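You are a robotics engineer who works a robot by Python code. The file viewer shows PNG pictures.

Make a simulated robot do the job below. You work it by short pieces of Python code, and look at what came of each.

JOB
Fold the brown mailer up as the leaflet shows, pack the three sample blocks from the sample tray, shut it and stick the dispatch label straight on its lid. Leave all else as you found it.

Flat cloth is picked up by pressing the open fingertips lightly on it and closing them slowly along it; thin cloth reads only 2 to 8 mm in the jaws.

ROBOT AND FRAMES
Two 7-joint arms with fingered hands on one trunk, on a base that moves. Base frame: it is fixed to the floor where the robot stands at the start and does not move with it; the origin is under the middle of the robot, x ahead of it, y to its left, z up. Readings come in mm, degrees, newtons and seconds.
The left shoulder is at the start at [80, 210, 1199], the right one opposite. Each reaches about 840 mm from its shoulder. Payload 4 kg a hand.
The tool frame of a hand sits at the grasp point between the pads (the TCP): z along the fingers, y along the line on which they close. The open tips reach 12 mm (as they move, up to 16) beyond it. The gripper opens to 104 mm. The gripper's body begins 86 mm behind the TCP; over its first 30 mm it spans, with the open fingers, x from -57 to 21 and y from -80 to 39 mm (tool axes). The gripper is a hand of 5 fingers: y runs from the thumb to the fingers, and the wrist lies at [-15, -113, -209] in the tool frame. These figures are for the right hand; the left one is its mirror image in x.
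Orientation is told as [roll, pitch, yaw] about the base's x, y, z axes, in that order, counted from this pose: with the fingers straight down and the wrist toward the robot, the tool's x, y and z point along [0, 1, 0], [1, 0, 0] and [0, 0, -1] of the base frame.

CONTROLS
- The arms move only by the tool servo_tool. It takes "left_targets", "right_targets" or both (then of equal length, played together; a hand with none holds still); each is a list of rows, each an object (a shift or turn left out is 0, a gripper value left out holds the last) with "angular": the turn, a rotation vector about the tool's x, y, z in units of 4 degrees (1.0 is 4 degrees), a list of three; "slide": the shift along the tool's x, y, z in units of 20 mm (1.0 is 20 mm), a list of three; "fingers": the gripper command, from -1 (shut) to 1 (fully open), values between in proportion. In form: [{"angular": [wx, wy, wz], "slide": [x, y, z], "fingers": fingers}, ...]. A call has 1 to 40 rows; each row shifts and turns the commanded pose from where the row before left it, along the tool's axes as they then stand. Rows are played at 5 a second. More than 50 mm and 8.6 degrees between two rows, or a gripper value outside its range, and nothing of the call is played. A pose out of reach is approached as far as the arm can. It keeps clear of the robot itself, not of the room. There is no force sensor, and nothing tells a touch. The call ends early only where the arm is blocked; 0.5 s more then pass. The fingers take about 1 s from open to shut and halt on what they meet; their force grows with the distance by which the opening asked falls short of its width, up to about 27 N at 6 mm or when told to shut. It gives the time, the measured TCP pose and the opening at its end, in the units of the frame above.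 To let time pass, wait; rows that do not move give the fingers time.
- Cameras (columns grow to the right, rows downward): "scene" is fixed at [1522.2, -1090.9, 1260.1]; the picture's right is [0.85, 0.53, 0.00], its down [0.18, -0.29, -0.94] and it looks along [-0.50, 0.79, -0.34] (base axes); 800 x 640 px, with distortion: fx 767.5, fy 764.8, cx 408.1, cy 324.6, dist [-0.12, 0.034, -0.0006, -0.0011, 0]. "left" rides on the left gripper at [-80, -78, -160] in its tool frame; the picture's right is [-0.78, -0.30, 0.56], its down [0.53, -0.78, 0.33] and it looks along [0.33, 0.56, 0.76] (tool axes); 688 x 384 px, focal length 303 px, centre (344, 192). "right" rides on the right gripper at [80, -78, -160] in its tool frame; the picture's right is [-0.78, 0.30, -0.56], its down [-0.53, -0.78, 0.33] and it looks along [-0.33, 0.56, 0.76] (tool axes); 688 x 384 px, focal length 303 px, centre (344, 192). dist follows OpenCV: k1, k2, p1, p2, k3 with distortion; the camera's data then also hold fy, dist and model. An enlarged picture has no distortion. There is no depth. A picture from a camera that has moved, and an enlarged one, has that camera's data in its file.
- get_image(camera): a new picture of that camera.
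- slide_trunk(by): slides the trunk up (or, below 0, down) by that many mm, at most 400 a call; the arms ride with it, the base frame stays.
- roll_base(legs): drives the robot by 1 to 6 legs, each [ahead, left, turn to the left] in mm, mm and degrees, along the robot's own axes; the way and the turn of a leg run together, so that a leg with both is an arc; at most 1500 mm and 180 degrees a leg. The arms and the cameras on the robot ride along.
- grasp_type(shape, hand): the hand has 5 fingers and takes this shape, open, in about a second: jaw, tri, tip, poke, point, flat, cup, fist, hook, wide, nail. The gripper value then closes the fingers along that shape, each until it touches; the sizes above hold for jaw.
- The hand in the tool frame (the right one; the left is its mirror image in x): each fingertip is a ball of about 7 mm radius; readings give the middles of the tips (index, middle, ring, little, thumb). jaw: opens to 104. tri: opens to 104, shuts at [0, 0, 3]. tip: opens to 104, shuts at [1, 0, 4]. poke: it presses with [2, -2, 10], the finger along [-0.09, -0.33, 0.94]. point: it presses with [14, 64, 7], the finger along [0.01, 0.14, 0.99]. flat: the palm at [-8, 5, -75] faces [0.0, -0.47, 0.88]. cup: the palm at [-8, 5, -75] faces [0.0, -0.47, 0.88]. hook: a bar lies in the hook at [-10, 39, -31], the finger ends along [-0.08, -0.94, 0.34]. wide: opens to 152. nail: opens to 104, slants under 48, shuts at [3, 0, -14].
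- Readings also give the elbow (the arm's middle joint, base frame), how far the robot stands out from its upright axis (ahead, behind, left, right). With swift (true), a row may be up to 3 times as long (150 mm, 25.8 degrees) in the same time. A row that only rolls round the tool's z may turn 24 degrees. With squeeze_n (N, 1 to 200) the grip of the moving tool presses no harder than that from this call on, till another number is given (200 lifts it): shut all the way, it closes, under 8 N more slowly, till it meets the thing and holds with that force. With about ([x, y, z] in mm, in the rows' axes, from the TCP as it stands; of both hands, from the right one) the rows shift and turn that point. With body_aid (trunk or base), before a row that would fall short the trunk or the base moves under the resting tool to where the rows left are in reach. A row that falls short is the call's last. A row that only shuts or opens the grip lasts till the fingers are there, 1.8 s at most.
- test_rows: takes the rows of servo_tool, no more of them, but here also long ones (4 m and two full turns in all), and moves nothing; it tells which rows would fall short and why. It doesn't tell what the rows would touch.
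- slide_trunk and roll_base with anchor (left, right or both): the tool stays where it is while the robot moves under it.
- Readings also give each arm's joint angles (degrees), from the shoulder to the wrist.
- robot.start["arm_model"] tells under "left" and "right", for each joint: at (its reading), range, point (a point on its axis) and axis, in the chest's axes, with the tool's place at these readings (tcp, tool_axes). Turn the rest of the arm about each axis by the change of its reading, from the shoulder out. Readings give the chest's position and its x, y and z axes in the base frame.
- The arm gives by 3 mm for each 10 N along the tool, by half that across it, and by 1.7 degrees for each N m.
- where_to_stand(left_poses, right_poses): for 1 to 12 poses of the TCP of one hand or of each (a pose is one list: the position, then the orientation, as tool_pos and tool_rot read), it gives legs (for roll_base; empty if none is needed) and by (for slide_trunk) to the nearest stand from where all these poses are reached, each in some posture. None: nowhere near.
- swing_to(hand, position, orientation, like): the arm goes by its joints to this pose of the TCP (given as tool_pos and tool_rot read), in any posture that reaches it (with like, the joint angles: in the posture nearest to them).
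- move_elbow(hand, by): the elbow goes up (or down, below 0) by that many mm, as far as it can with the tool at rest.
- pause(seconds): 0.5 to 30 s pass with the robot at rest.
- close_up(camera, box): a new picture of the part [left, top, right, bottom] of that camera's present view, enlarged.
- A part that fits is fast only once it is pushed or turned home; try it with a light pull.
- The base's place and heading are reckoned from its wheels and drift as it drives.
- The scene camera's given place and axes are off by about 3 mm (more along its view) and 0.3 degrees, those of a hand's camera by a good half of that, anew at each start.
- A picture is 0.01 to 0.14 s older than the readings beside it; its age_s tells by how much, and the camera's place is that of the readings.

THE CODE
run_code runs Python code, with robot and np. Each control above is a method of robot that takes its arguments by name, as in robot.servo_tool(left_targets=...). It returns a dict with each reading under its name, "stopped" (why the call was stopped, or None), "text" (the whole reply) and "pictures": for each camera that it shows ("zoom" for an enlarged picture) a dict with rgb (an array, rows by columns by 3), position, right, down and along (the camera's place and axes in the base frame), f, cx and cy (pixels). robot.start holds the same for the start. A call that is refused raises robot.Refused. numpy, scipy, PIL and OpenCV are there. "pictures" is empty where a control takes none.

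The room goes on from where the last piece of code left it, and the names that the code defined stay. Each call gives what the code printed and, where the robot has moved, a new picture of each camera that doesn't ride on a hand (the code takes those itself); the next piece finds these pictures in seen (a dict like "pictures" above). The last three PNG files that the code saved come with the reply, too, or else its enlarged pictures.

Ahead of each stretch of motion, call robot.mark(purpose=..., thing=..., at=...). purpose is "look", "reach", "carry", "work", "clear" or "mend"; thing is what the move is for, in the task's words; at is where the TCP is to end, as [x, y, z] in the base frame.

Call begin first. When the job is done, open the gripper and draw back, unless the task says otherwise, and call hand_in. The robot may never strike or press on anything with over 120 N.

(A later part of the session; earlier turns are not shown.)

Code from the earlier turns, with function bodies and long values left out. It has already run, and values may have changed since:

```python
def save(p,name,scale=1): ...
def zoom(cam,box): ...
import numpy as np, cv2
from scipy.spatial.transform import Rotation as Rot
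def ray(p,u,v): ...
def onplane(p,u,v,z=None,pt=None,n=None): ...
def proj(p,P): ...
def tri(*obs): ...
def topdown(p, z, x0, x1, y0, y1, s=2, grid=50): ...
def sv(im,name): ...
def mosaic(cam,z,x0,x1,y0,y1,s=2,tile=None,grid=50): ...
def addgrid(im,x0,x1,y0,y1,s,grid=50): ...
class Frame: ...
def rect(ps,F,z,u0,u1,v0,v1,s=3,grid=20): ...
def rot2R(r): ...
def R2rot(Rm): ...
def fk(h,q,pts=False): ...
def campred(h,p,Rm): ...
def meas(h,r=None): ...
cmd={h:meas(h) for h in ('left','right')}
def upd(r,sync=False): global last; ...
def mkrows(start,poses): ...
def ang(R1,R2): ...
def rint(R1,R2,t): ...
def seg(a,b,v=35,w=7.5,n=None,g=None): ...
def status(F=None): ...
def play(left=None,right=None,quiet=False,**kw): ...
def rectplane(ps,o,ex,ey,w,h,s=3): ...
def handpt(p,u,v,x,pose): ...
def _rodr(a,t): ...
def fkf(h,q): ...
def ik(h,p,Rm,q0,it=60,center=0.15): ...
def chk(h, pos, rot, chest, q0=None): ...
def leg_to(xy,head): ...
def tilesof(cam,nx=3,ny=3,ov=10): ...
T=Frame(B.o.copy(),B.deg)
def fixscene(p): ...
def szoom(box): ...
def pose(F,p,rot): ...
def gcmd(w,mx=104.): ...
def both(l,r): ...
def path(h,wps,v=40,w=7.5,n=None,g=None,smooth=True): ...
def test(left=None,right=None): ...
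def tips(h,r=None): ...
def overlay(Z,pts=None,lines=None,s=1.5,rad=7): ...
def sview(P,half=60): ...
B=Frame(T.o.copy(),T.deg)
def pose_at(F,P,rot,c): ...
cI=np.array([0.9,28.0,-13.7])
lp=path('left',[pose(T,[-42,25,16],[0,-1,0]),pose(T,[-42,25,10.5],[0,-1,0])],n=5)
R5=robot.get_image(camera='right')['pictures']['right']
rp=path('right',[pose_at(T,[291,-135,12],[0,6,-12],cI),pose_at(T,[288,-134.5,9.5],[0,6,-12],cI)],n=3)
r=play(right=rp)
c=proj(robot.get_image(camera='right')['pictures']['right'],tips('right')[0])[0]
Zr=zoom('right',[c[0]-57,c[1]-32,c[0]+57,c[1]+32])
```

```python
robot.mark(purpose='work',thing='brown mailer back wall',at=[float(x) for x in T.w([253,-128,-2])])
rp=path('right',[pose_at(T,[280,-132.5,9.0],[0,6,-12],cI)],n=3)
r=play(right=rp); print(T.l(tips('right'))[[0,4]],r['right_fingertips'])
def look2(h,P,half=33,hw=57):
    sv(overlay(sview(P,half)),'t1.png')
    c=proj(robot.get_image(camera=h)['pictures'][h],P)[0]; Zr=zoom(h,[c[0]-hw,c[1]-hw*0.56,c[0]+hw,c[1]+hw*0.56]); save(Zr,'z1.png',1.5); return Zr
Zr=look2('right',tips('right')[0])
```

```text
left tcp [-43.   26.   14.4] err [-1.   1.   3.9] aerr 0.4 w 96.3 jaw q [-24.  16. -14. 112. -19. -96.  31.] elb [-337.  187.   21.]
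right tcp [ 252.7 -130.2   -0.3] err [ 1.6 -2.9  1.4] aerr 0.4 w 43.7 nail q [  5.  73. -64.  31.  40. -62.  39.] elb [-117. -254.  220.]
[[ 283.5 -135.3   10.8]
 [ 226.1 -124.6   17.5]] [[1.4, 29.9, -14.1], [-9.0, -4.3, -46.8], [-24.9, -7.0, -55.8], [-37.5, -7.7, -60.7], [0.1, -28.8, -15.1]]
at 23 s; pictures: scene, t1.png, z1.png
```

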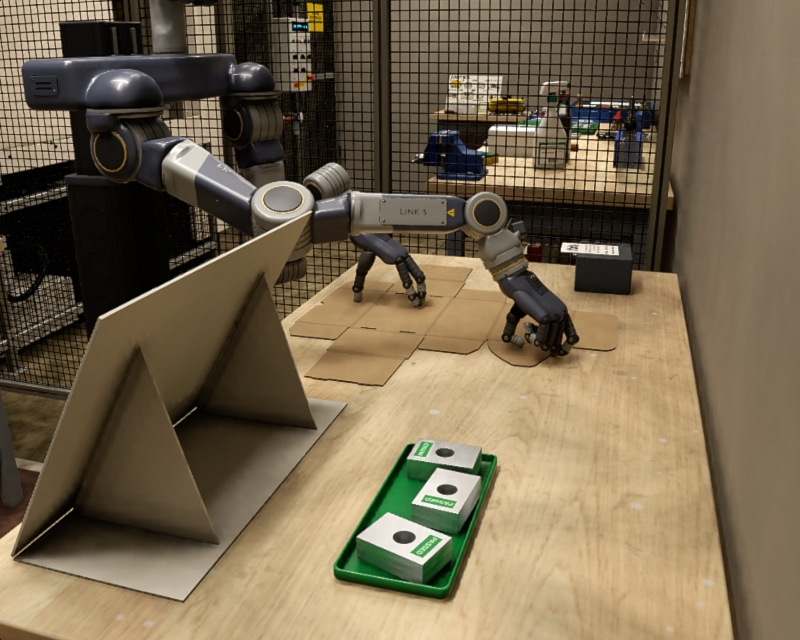

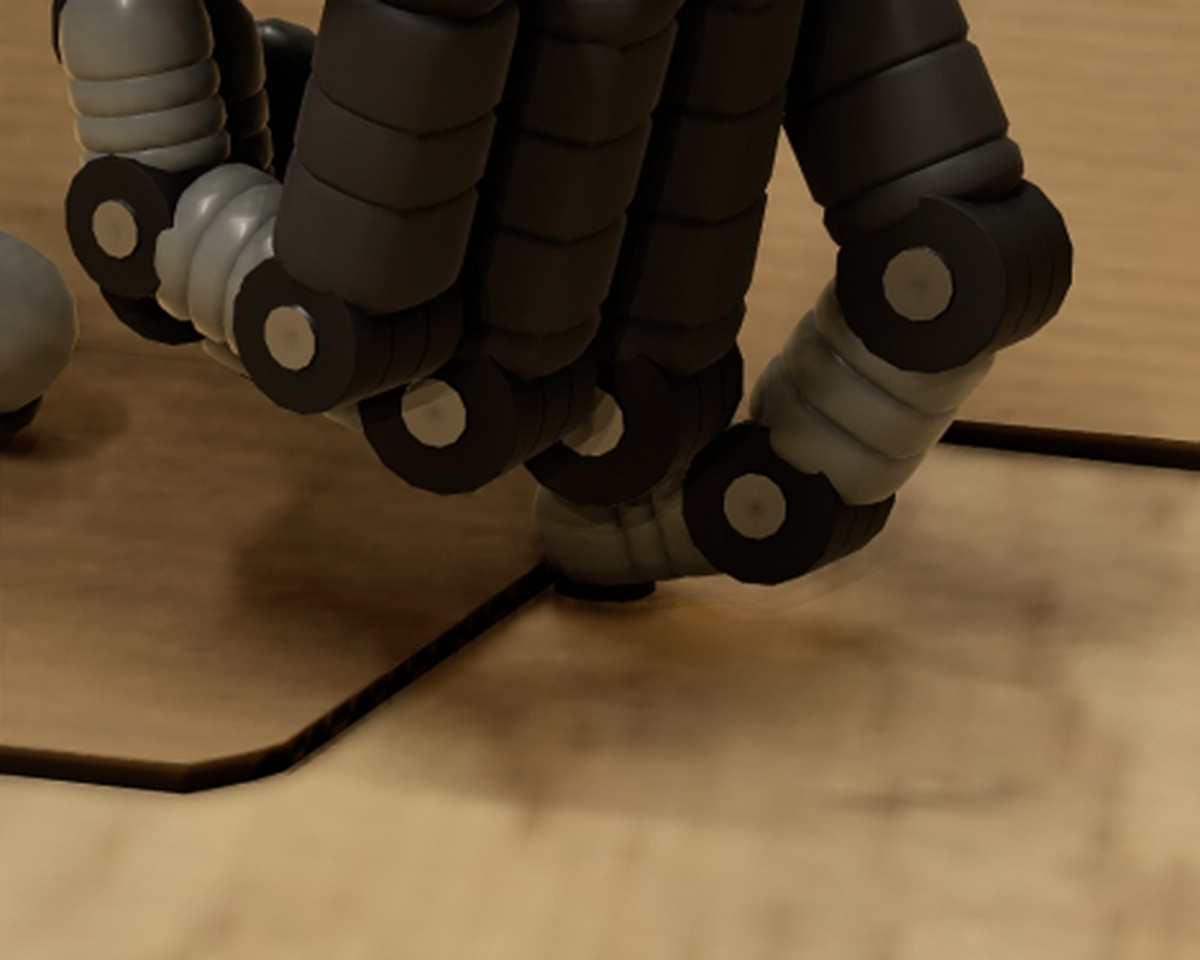

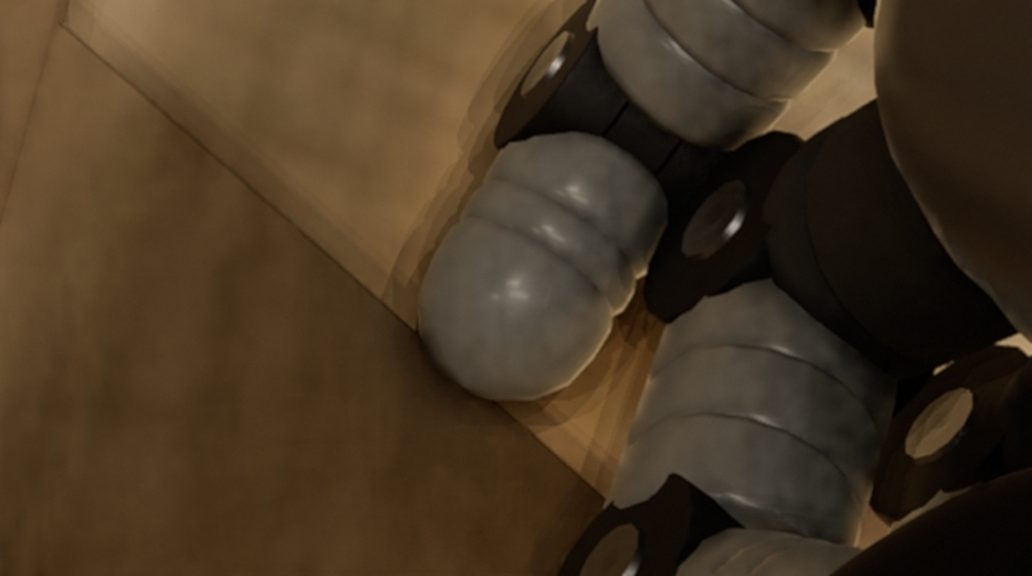

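```python
def about(P0,axis,deg,ps,frac=1.0,c=None):
    """turn pose ps about a line; the tool turns by frac of it about its point c"""
    Q=Rot.from_rotvec(np.array(axis,float)*np.radians(deg)).as_matrix(); Qf=Rot.from_rotvec(np.array(axis,float)*np.radians(deg*frac)).as_matrix()
    c=np.zeros(3) if c is None else np.array(c); X=ps[0]+ps[1]@c; X2=P0+Q@(X-P0); R2=Qf@ps[1]
    return (X2-R2@c,R2)
hingeB=B.w([67,0,2.5]); axB=-B.R[:,1]
hook0=cmd['right']
rp=[about(hingeB,axB,d,hook0,1,cI)+(None,) for d in (1,2.5,4.5,7)]
robot.mark(purpose='work',thing='brown mailer back wall',at=[float(x) for x in rp[-1][0]])
r=play(right=rp); print(T.l(tips('right'))[[0,4]],r['right_fingertips'])
Zr=look2('right',tips('right')[0],50)
```

```text
left tcp [-44.2  27.7  14.7] err [-2.2  2.7  4.2] aerr 0.4 w 95.3 jaw q [-24.  16. -14. 112. -19. -96.  31.] elb [-334.  190.   23.]
right tcp [ 249.6 -130.1   20.2] err [-0.7 -2.8 -0.6] aerr 0.1 w 41.9 nail q [ 12.  71. -68.  44.  35. -62.  47.] elb [-127. -284.  212.]
[[ 277.3 -134.7   34.8]
 [ 221.2 -124.4   34.8]] [[1.6, 28.2, -14.1], [-9.0, -4.3, -46.8], [-24.9, -7.0, -55.8], [-37.5, -7.7, -60.7], [0.1, -28.8, -15.1]]
at 28 s; pictures: scene, t1.png, z1.png
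```

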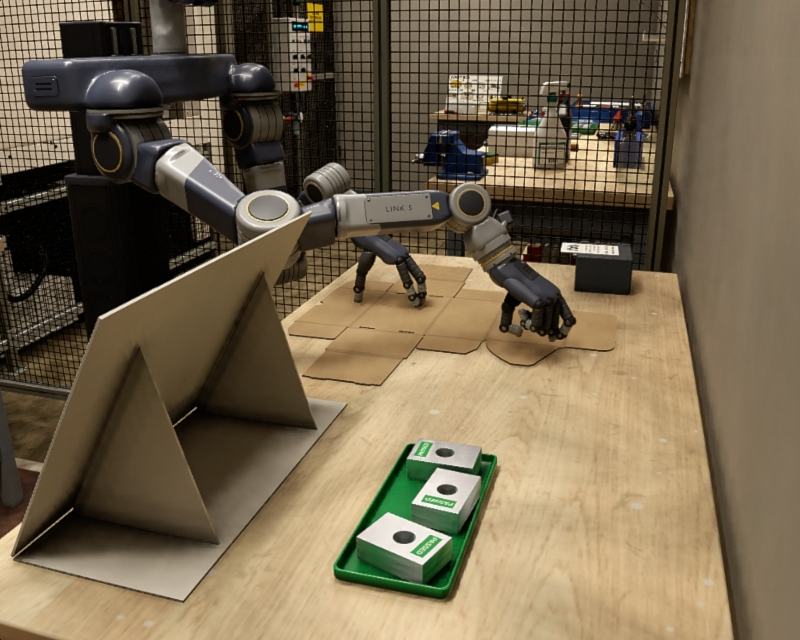

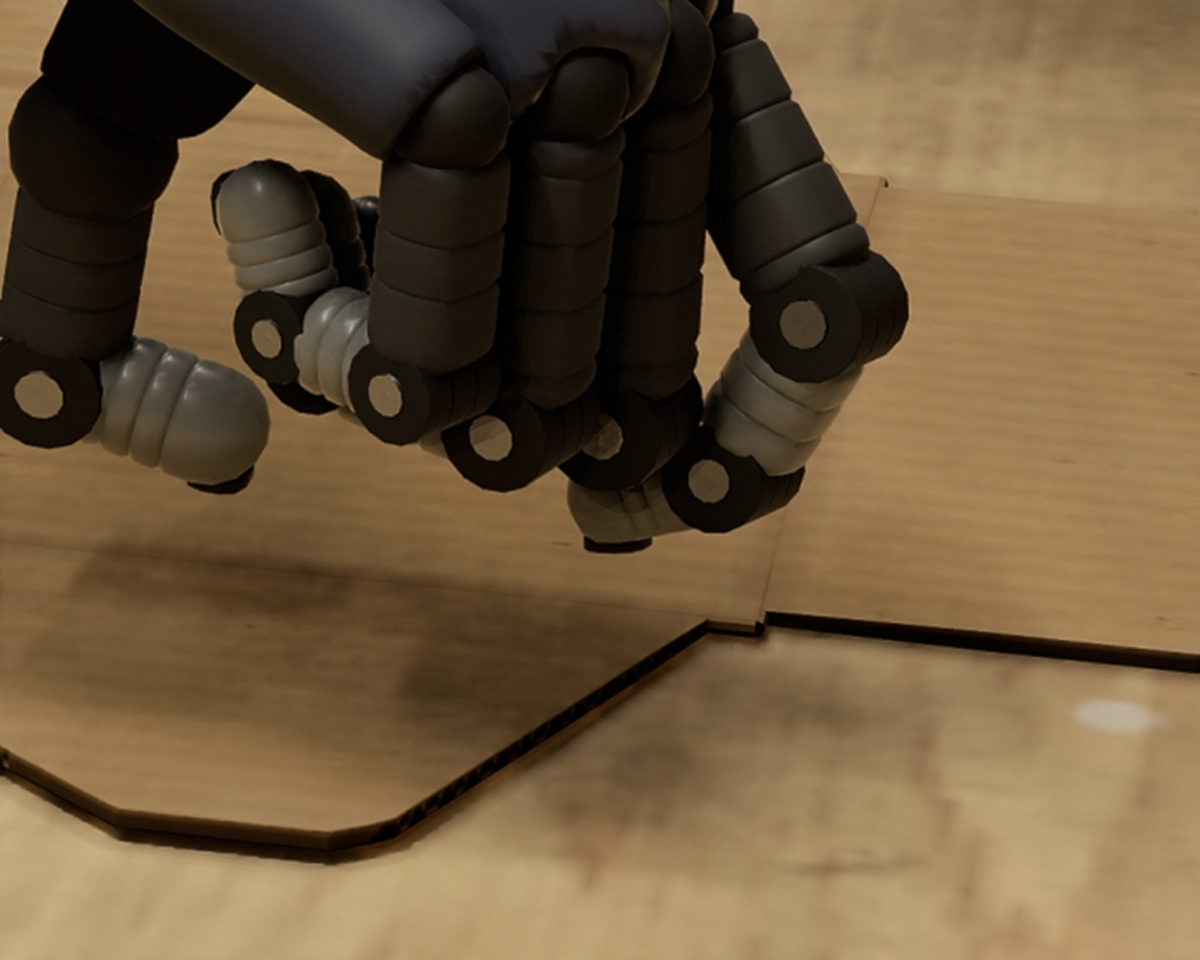

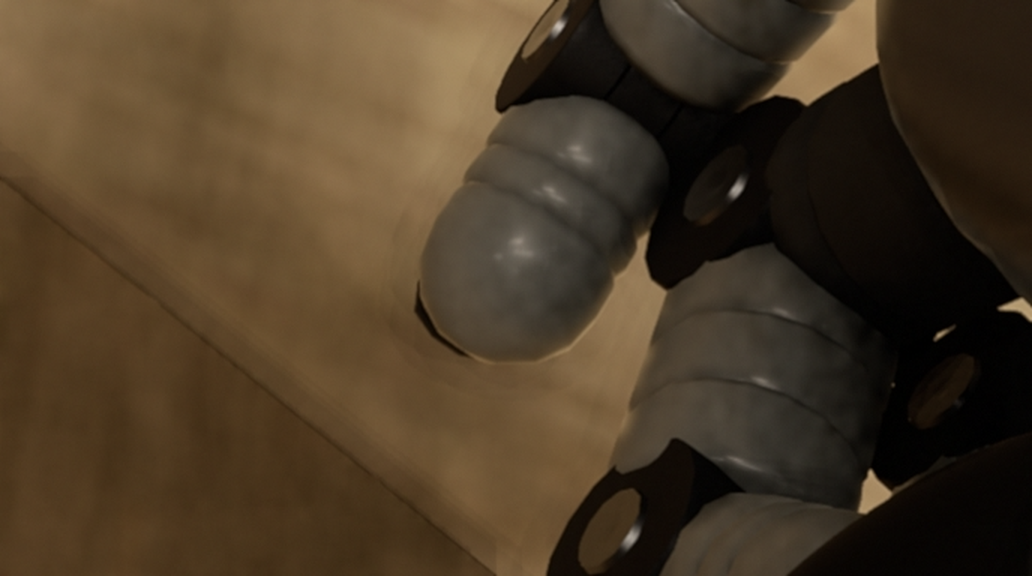

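```python
from scipy.optimize import least_squares
# flat outlines (u,v), right side has v<0; s=+1 left, -1 right
def panels():
    P={}
    P['base']=(None,None,None,[(-67,-107.5),(-67,107.5),(67,107.5),(67,-107.5)])
    P['F']=('base',(-67,0),(0,1,0),[(-67,-104.5),(-67,104.5),(-170,104.5),(-170,10),(-160,0),(-170,-10),(-170,-104.5)])
    P['K']=('base',(67,0),(0,-1,0),[(67,-104.5),(67,104.5),(170,104.5),(170,-104.5)])
    P['D']=('K',(170,0),(0,-1,0),[(170,-97),(170,97),(300,97),(300,-97)])
    P['T']=('D',(300,0),(0,-1,0),[(300,-92.5),(300,92.5),(356,92.5),(373,85),(380,68),(380,-68),(373,-85),(356,-92.5)])
    for n,s in (('l',1),('r',-1)):
        ax=(s,0,0)
        P['EF'+n]=('F',(0,104.5*s),ax,[(-70,104.5*s),(-70,163*s),(-74,167.5*s),(-151,167.5*s),(-165,142*s),(-167.5,104.5*s)])
        P['EK'+n]=('K',(0,104.5*s),ax,[(70,104.5*s),(70,163*s),(74,167.5*s),(151,167.5*s),(165,142*s),(167.5,104.5*s)])
        P['W'+n]=('D',(0,96.5*s),ax,[(172,96.5*s),(174,112*s),(179,128*s),(187,144*s),(199,160*s),(212,176*s),(228,191.5*s),(256,191.5*s),(262,186*s),(292.5,96.5*s)])
        P['S'+n]=('base',(0,107.5*s),ax,[(-68.5,107.5*s),(-68.5,211.5*s),(68.5,211.5*s),(68.5,107.5*s)])
        P['P'+n]=('S'+n,(0,211.5*s),ax,[(-64,211.5*s),(-64,217.5*s),(64,217.5*s),(64,211.5*s)])
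        P['I'+n]=('P'+n,(0,217.5*s),ax,[(-64,217.5*s),(-61,319.5*s),(-47,319.5*s),(-45,322.5*s),(-25,322.5*s),(-23,319.5*s),(23,319.5*s),(25,322.5*s),(45,322.5*s),(47,319.5*s),(61,319.5*s),(64,217.5*s)])
    return P
PAN=panels(); A={k:0.0 for k in PAN if k!='base'}
def ptf(name,a):
    if name=='base': return np.eye(3),np.zeros(3)
    par,h,ax,_=PAN[name]; Rp,tp=ptf(par,a); Q=_rodr(np.array(ax,float),np.radians(a[name])); h=np.array([h[0],h[1],1.5])
    return Rp@Q, Rp@(h-Q@h)+tp
def mp(name,u,v,z=3,a=None,F=None):
    Rm,t=ptf(name,a or A); return (F or B).w(Rm@np.array([u,v,z],float)+t)
def model(a=None,F=None,z=3,only=None):
    return [[mp(n,u,v,z,a,F) for u,v in PAN[n][3]] for n in PAN if only is None or n in only]
def fit(obs,free=(),frame=True,dz=False):
    """obs: (picture,u,v,panel,(pu,pv,pz))"""
    def un(x):
        F=Frame(B.w([x[0],x[1],x[3] if dz else 0]),B.deg+x[2]) if frame else B; a=dict(A)
        for k,n in enumerate(free): a[n]=x[4+k]
        return F,a
    def f(x):
        F,a=un(x); e=[]
        for p,u,v,n,q in obs:
            X=mp(n,*q,a=a,F=F); o,d=ray(p,u,v); w=X-o; e+=list(w-d*(w@d))
        return np.r_[e,x[:4]*1e-3]
    s=least_squares(f,np.r_[0,0,0,0,[A[n] for n in free]].astype(float)); F,a=un(s.x)
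    print('fit',T.l(F.o),'turn %.2f'%(F.deg-T.deg),{n:round(a[n],1) for n in free},'res',np.linalg.norm(s.fun[:-4].reshape(-1,3),axis=1))
    return F,a
T=Frame(T.o+[0,0,0],T.deg)
ZA=szoom([280,290,415,395]); ZB=szoom([400,280,635,400])
sv(overlay(ZA,lines=model()),'t1.png'); sv(overlay(ZB,lines=model()),'t2.png')
```

```text
at 30 s; pictures: t1.png, t2.png
```

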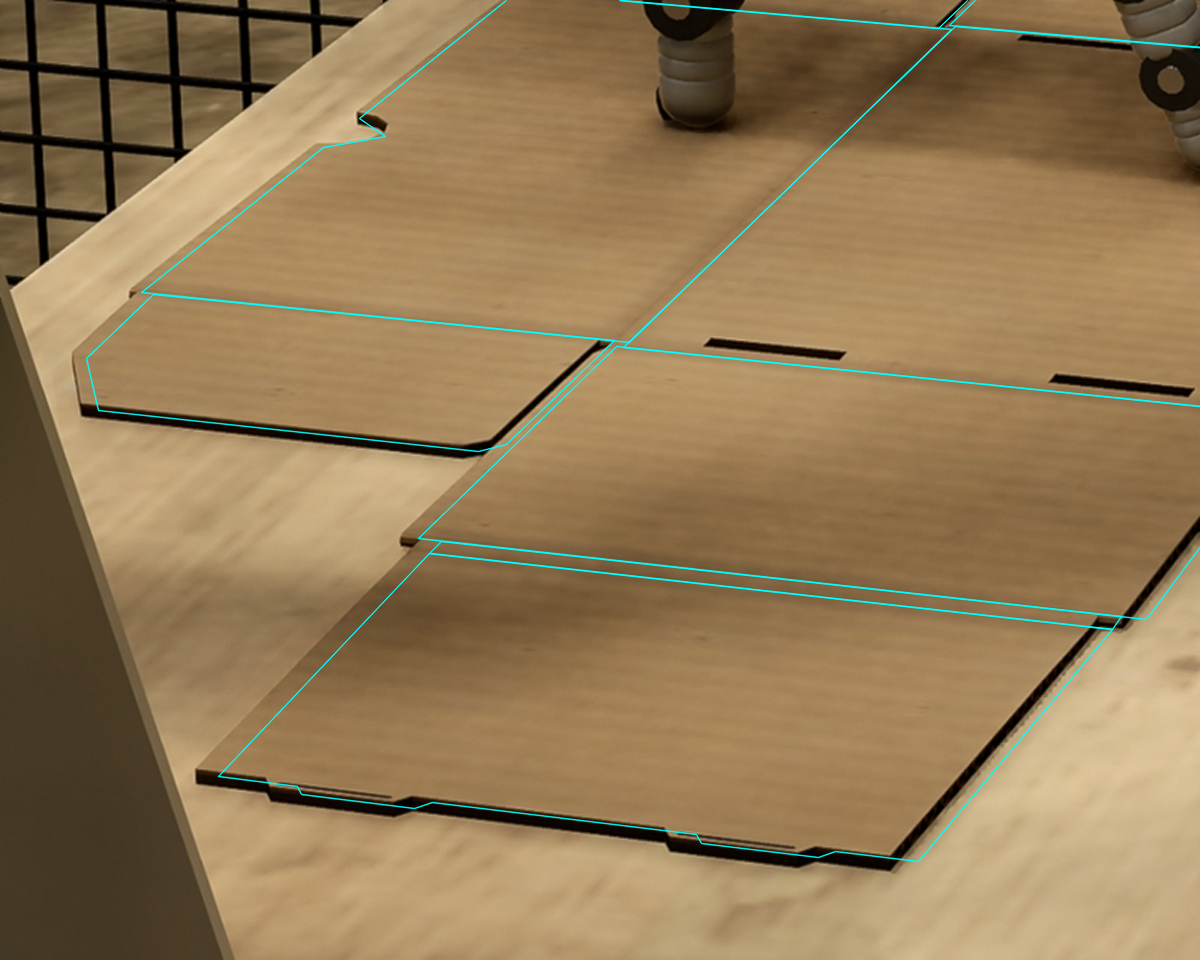

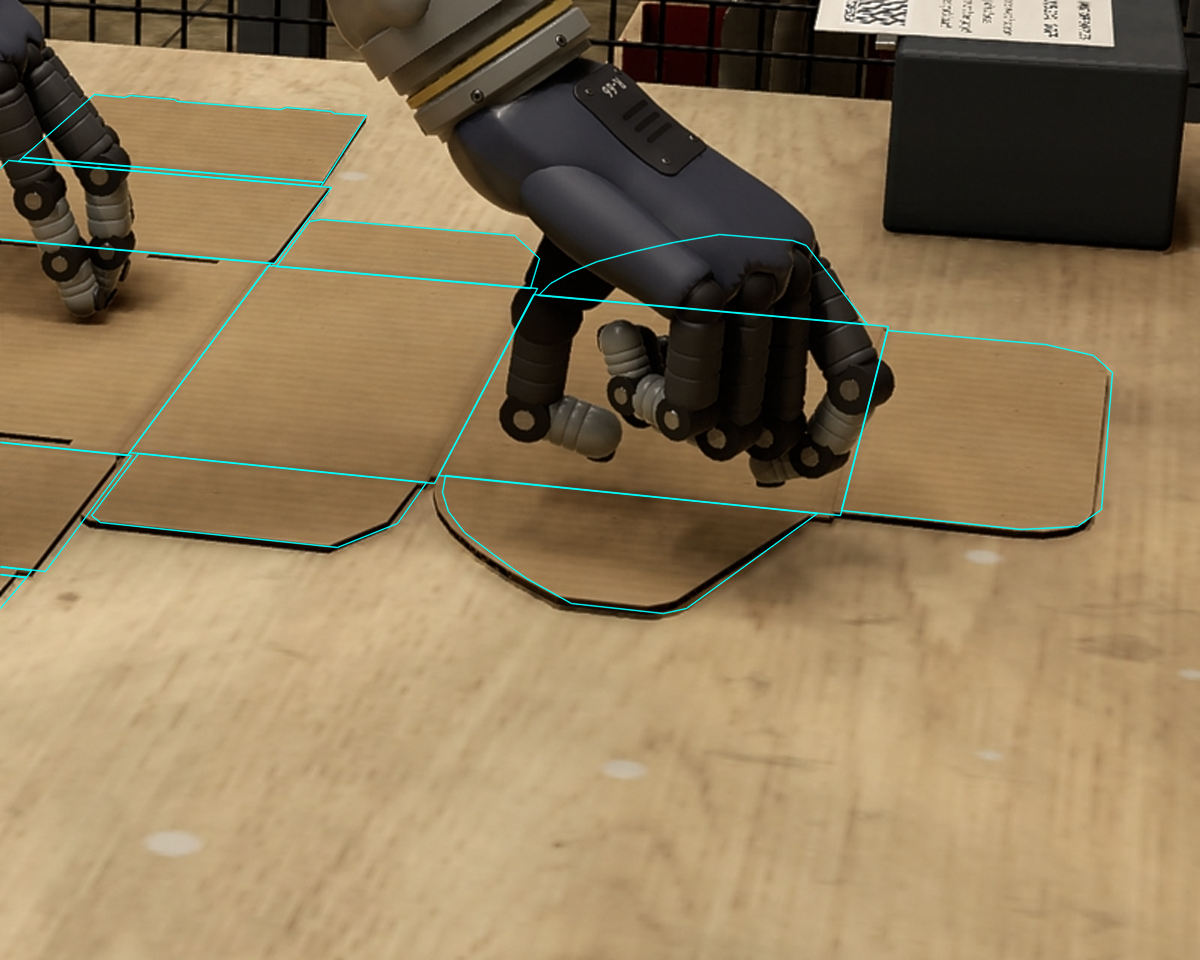

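```python
def O(p,u,v,n,q,s=1.5): return (p,(u+0.5)/s-0.5,(v+0.5)/s-0.5,n,q)
B,_=fit([O(ZA,197,770,'Ir',(-61,-319.5,3)),O(ZA,892,855,'Ir',(61,-319.5,3)),O(ZA,131,293,'F',(-170,-104.5,3)),O(ZB,366,116,'Il',(61,319.5,3)),O(ZB,834,515,'D',(300,-98,3))])
rotH=[0,6,-20]
cI=np.array([1.2,28.0,-13.9])
lp=path('left',[pose(T,[-42,25,8],[0,-1.5,0])],n=5)
rp=path('right',[pose_at(B,[297,-118,24],rotH,cI),pose_at(B,[297.5,-118,12],rotH,cI),pose_at(B,[296,-117.5,8],rotH,cI)],n=5,v=10)
test(lp,rp)
robot.mark(purpose='mend',thing='brown mailer back wall',at=[float(x) for x in rp[-1][0]])
r=play(lp,rp); print(B.l(tips('right'))[[0,4]],r['right_fingertips'],r['left_fingertips'])
Zr=look2('right',tips('right')[0],33)
```

```text
fit [-1.8  0.4  0. ] turn -0.37 {} res [0.3 0.6 0.9 0.3 1.1]
TEST every row is in reach
left fingertips at the last pose, as now bent (base frame): [[812.0, 54.0, 806.0], [808.0, 70.0, 805.0], [804.0, 87.0, 809.0], [796.0, 100.0, 828.0], [702.0, 25.0, 805.0]]
right fingertips at the last pose, as now bent (base frame): [[1121.0, -1.0, 805.0], [1092.0, -9.0, 841.0], [1089.0, -25.0, 850.0], [1088.0, -37.0, 855.0], [1065.0, 2.0, 811.0]]
left tcp [-40.8  27.3  13.2] err [-0.4  2.9  5.2] aerr 0.3 w 93.9 jaw q [-24.  16. -14. 112. -19. -96.  31.] elb [-336.  185.   26.]
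right tcp [ 268.3 -110.3   -1.8] err [ 0.3 -1.7  1.1] aerr 0.4 w 42.3 nail q [ -4.  77. -64.  16.  39. -61.  46.] elb [-101. -205.  240.]
[[ 296.5 -118.9    9.4]
 [ 242.9 -100.8   16.1]] [[1.6, 28.2, -14.1], [-9.0, -4.3, -46.8], [-24.9, -7.0, -55.8], [-37.5, -7.7, -60.7], [0.1, -28.8, -15.1]] [[-6.4, 57.9, 2.3], [11.3, 58.3, 3.8], [28.6, 60.0, -0.2], [42.4, 56.9, -19.4], [-0.3, -57.1, 1.3]]
at 37 s; pictures: scene, t1.png, z1.png
```

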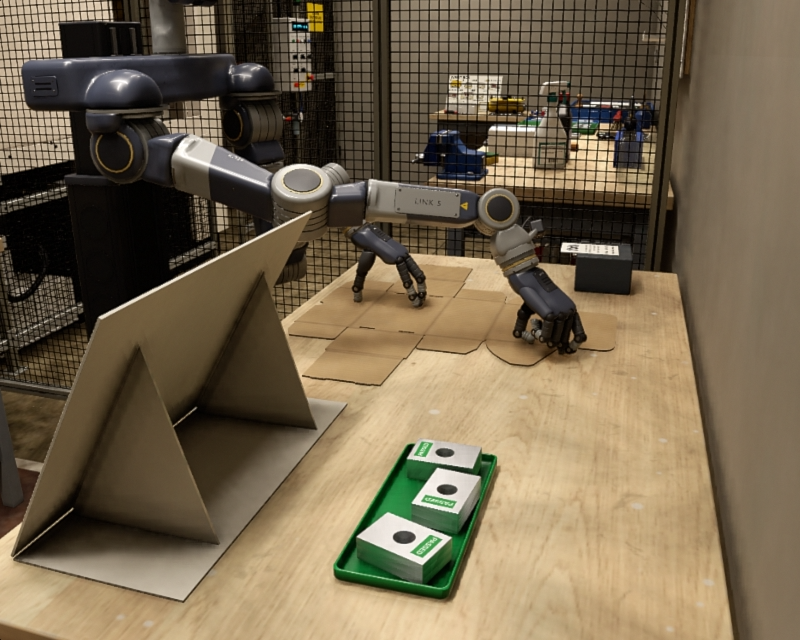

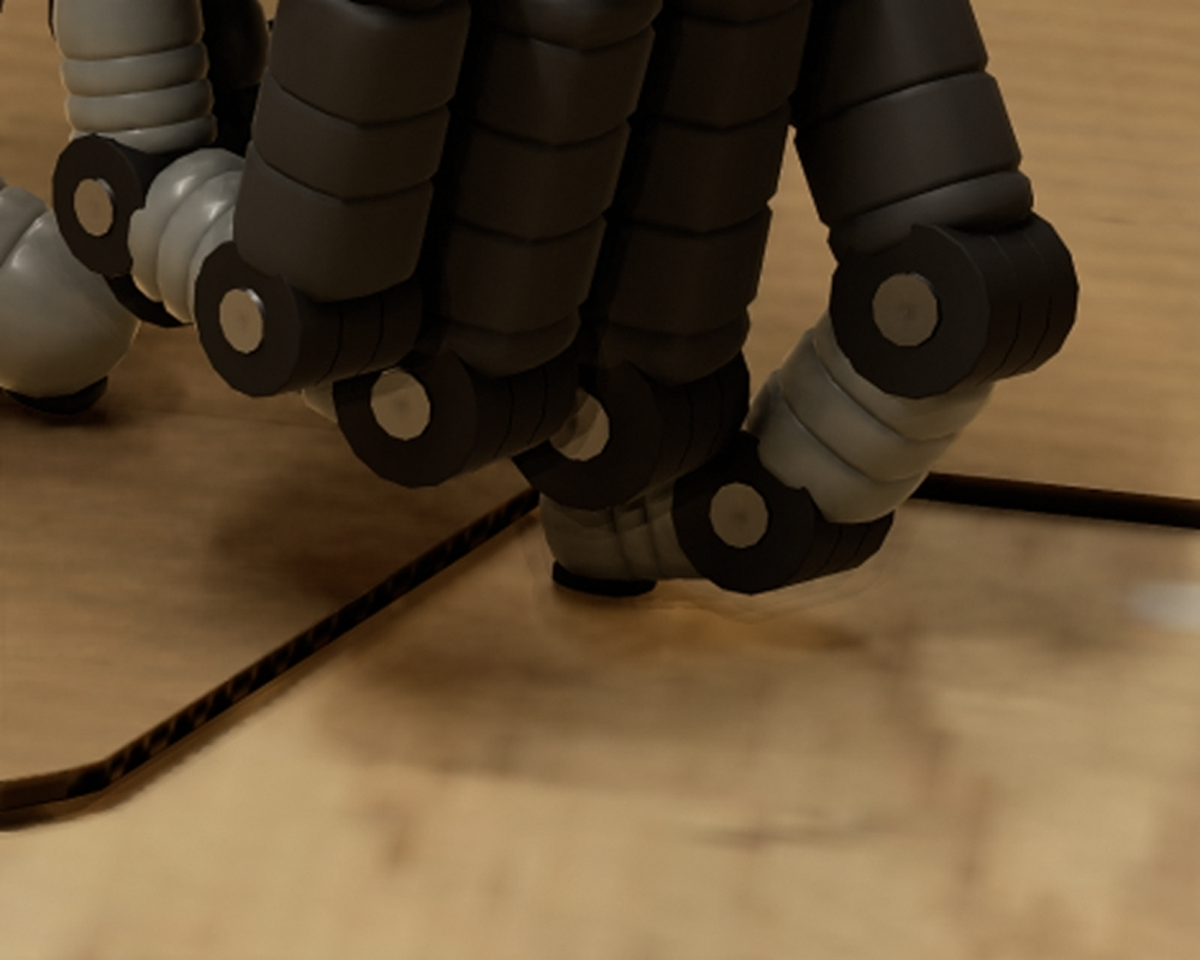

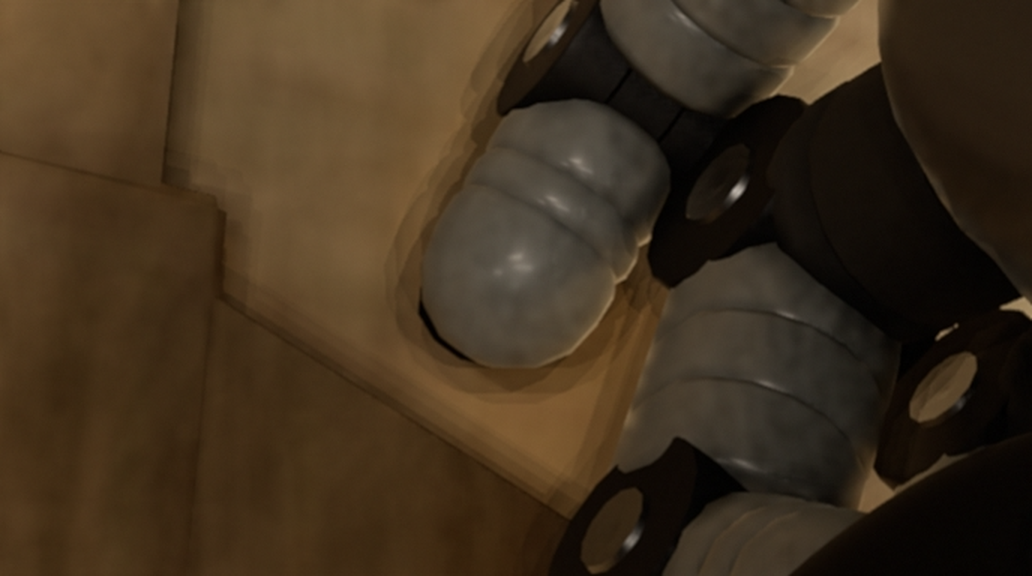

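```python
hingeB=B.w([67,0,2.5]); axB=-B.R[:,1]
dirH=B.R@np.array([-np.cos(np.radians(20)),np.sin(np.radians(20)),0])
p0,Rh=cmd['right']; p0=p0+3*dirH
edge=B.w([285.5,-114,2.5])
def arcpt(P0,axis,deg,X): return P0+Rot.from_rotvec(np.array(axis,float)*np.radians(deg)).apply(X-P0)
rp=[(p0,Rh,None),(p0,Rh,gcmd(22))]
for k,d in enumerate((0.7,1.6,2.8,4.2,6,8,10)):
    rp.append((p0+arcpt(hingeB,axB,d,edge)-edge+dirH*0.4*(k+1),Rh,None))
test(None,rp)
robot.mark(purpose='work',thing='brown mailer back wall',at=[float(x) for x in rp[-1][0]])
r=play(right=rp,squeeze_n=5); print(B.l(tips('right'))[[0,4]],r['right_fingertips'])
Zr=look2('right',tips('right')[0],60)
```

```text
TEST every row is in reach
right fingertips at the last pose, as now bent (base frame): [[1112.0, -2.0, 843.0], [1083.0, -10.0, 879.0], [1080.0, -26.0, 888.0], [1079.0, -38.0, 893.0], [1056.0, 2.0, 849.0]]
left tcp [-40.8  27.1  13.3] err [-0.4  2.7  5.3] aerr 0.3 w 95.5 jaw q [-24.  16. -14. 113. -19. -95.  31.] elb [-337.  186.   24.]
right tcp [ 262.  -111.2   33.8] err [ 2.7 -4.6 -1.2] aerr 0.6 w 28.8 nail q [ -0.  78. -63.  26.  38. -68.  48.] elb [-101. -226.  243.]
[[ 285.6 -117.4   44.6]
 [ 245.3 -102.9   52.2]] [[2.2, 23.1, -13.1], [-8.3, -3.9, -56.4], [-25.0, -4.8, -63.9], [-37.1, -6.0, -69.0], [2.0, -20.2, -16.6]]
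at 45 s; pictures: scene, t1.png, z1.png
```

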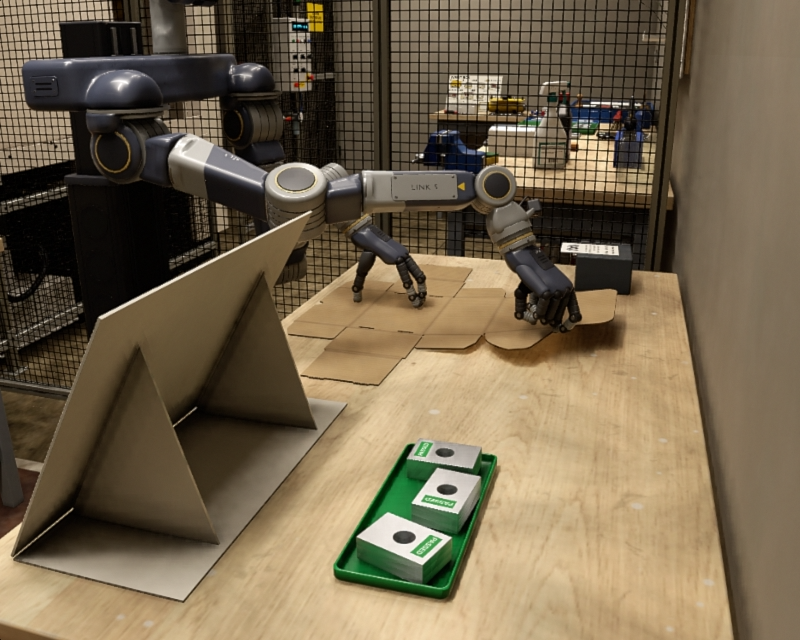

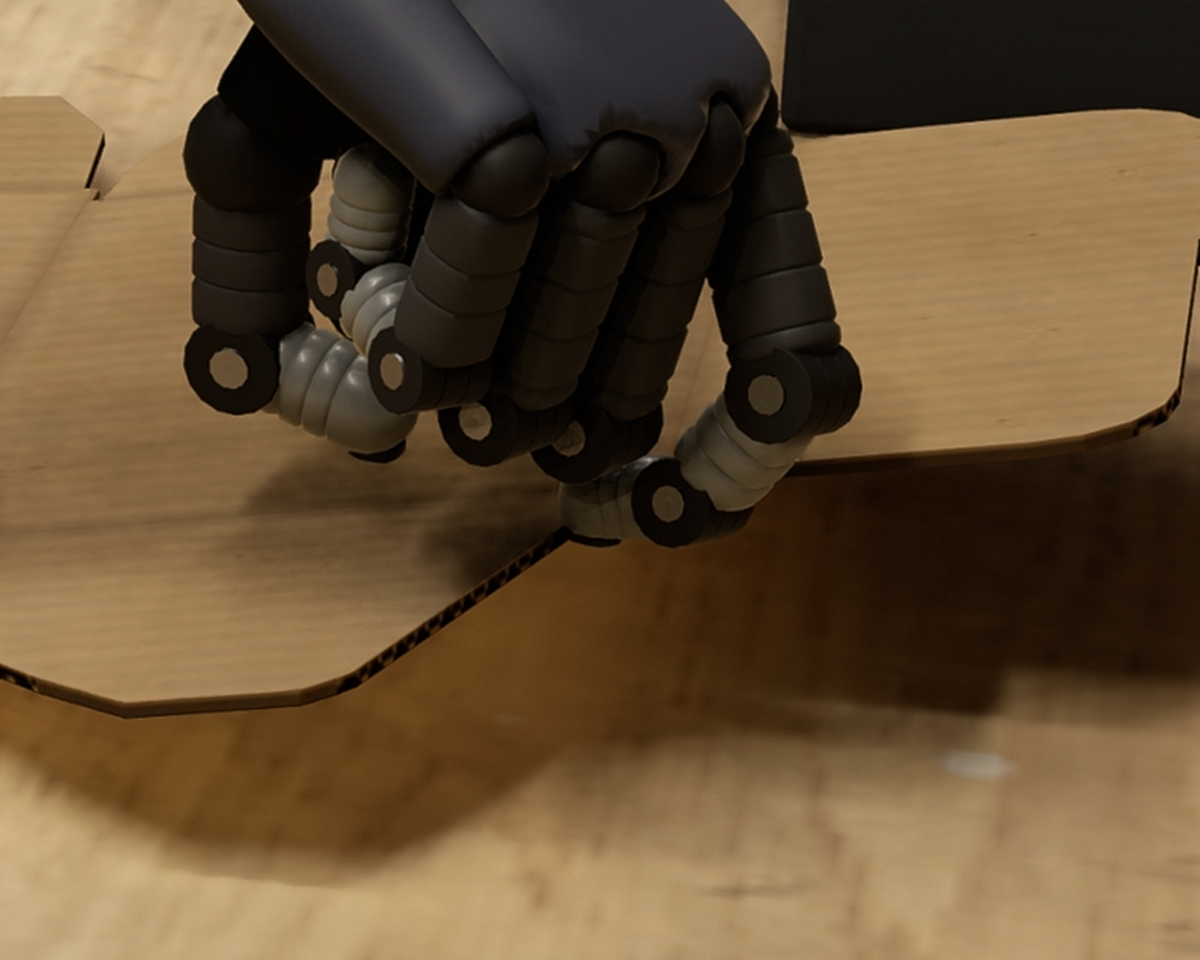

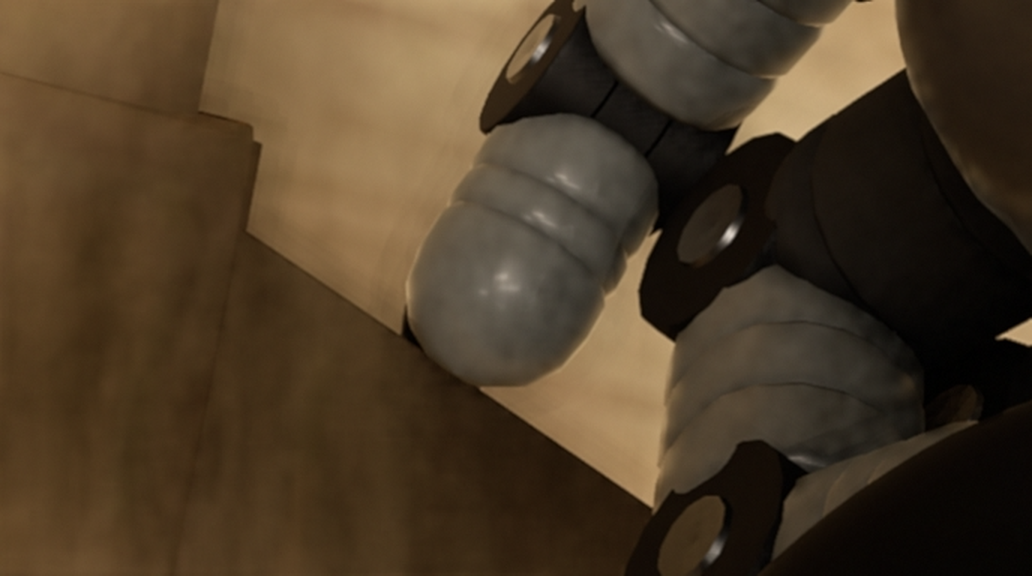

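```python
A['K']=10
ZB=szoom([400,250,635,390]); sv(overlay(ZB,lines=model(),s=1.7),'t2.png'); save(ZB,'z1.png',1.7)
```

```text
at 47 s; pictures: t2.png, z1.png
```

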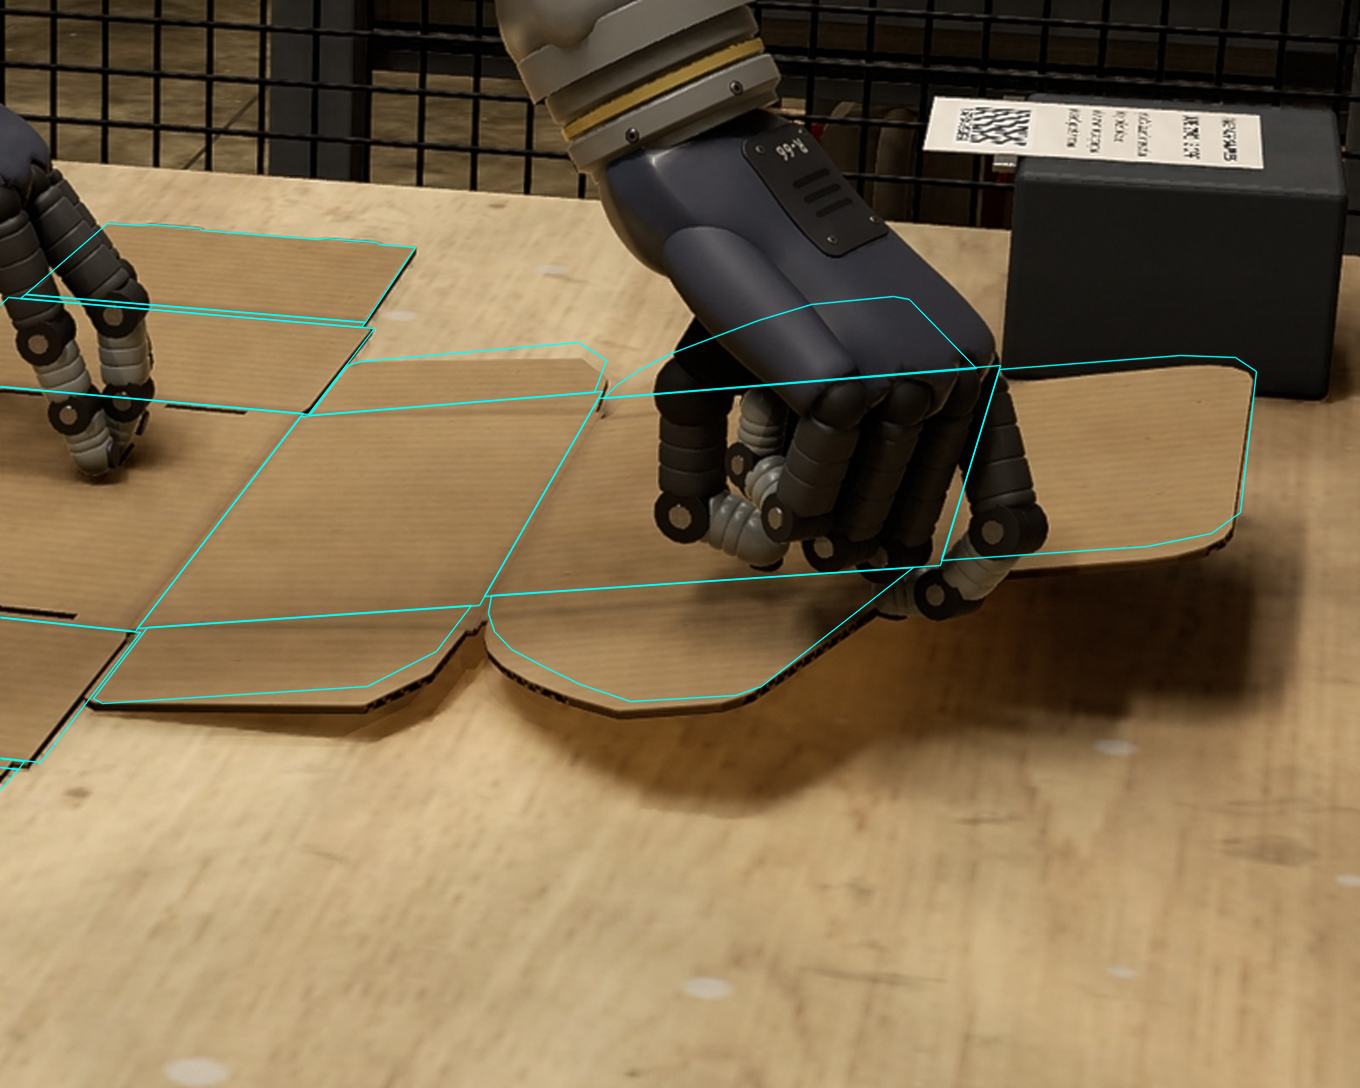

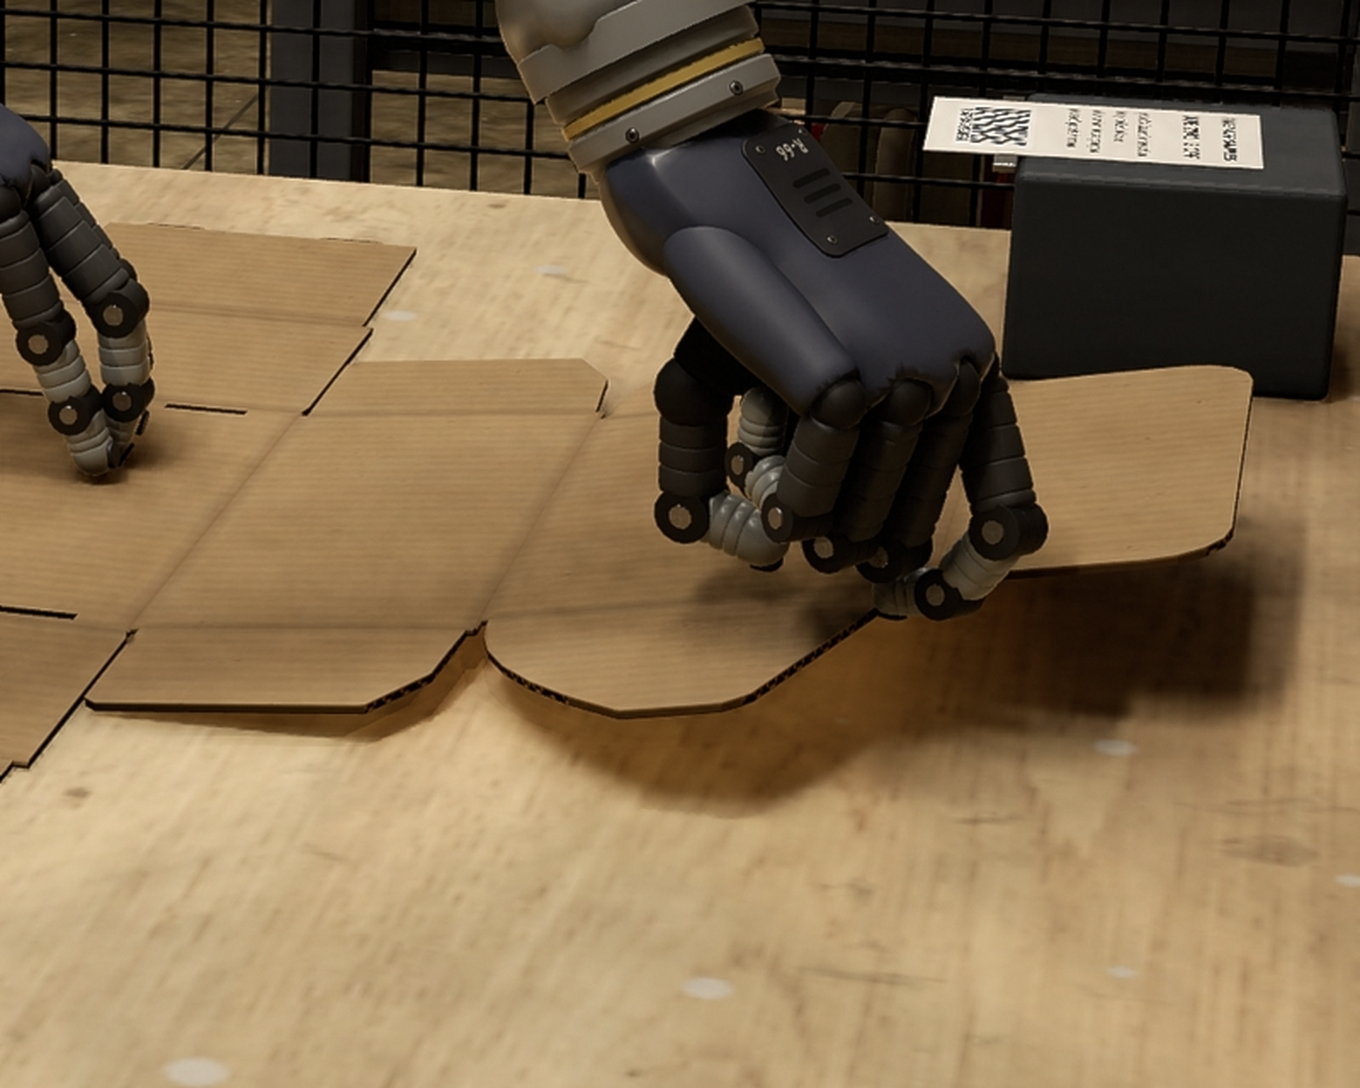

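```python
cP=np.array([2.2,18.6,-6.6])
def swing(h,P0,axis,degs,turns,c,extra=None,g=None):
    p,Rm=cmd[h]; X=p+Rm@c; out=[]
    for k,(d,t) in enumerate(zip(degs,turns)):
        X2=arcpt(P0,axis,d,X)
        if extra is not None: X2=X2+extra[k]
        R2=Rot.from_rotvec(np.array(axis,float)*np.radians(t)).as_matrix()@Rm
        out.append((X2-R2@c,R2,g))
    return out
n=8
rp=swing('right',hingeB,axB,np.linspace(0,24,n+1)[1:],np.linspace(0,-7,n+1)[1:],cP)
test(None,rp)
robot.mark(purpose='work',thing='brown mailer back wall',at=[float(x) for x in rp[-1][0]])
r=play(right=rp); print(B.l(tips('right'))[[0,4]],r['right_fingertips'])
A['K']=28;A['D']=10
ZB=szoom([400,190,635,390]); sv(overlay(ZB,lines=model(),s=1.7),'t2.png')
c=proj(robot.get_image(camera='right')['pictures']['right'],tips('right')[0])[0]; save(zoom('right',[c[0]-90,c[1]-50,c[0]+90,c[1]+50]),'z1.png',1.5)
```

```text
TEST every row is in reach
right fingertips at the last pose, as now bent (base frame): [[1076.0, -10.0, 924.0], [1059.0, -18.0, 973.0], [1058.0, -33.0, 981.0], [1057.0, -45.0, 986.0], [1035.0, -7.0, 936.0]]
left tcp [-40.9  27.8  12.9] err [-0.6  3.4  4.9] aerr 0.4 w 93.6 jaw q [-24.  16. -14. 113. -19. -96.  30.] elb [-335.  188.   19.]
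right tcp [ 226.7 -108.   117.9] err [ 1.2 -1.4 -2.1] aerr 0.5 w 22.0 nail q [  1.  85. -60.  31.  42. -85.  45.] elb [ -94. -236.  282.]
[[ 246.6 -111.9  127.9]
 [ 213.  -100.1  136.5]] [[2.5, 17.4, -14.1], [-9.7, -3.8, -47.9], [-25.8, -7.2, -54.9], [-35.6, -7.5, -61.7], [2.0, -19.2, -15.0]]
at 54 s; pictures: scene, t2.png, z1.png
```

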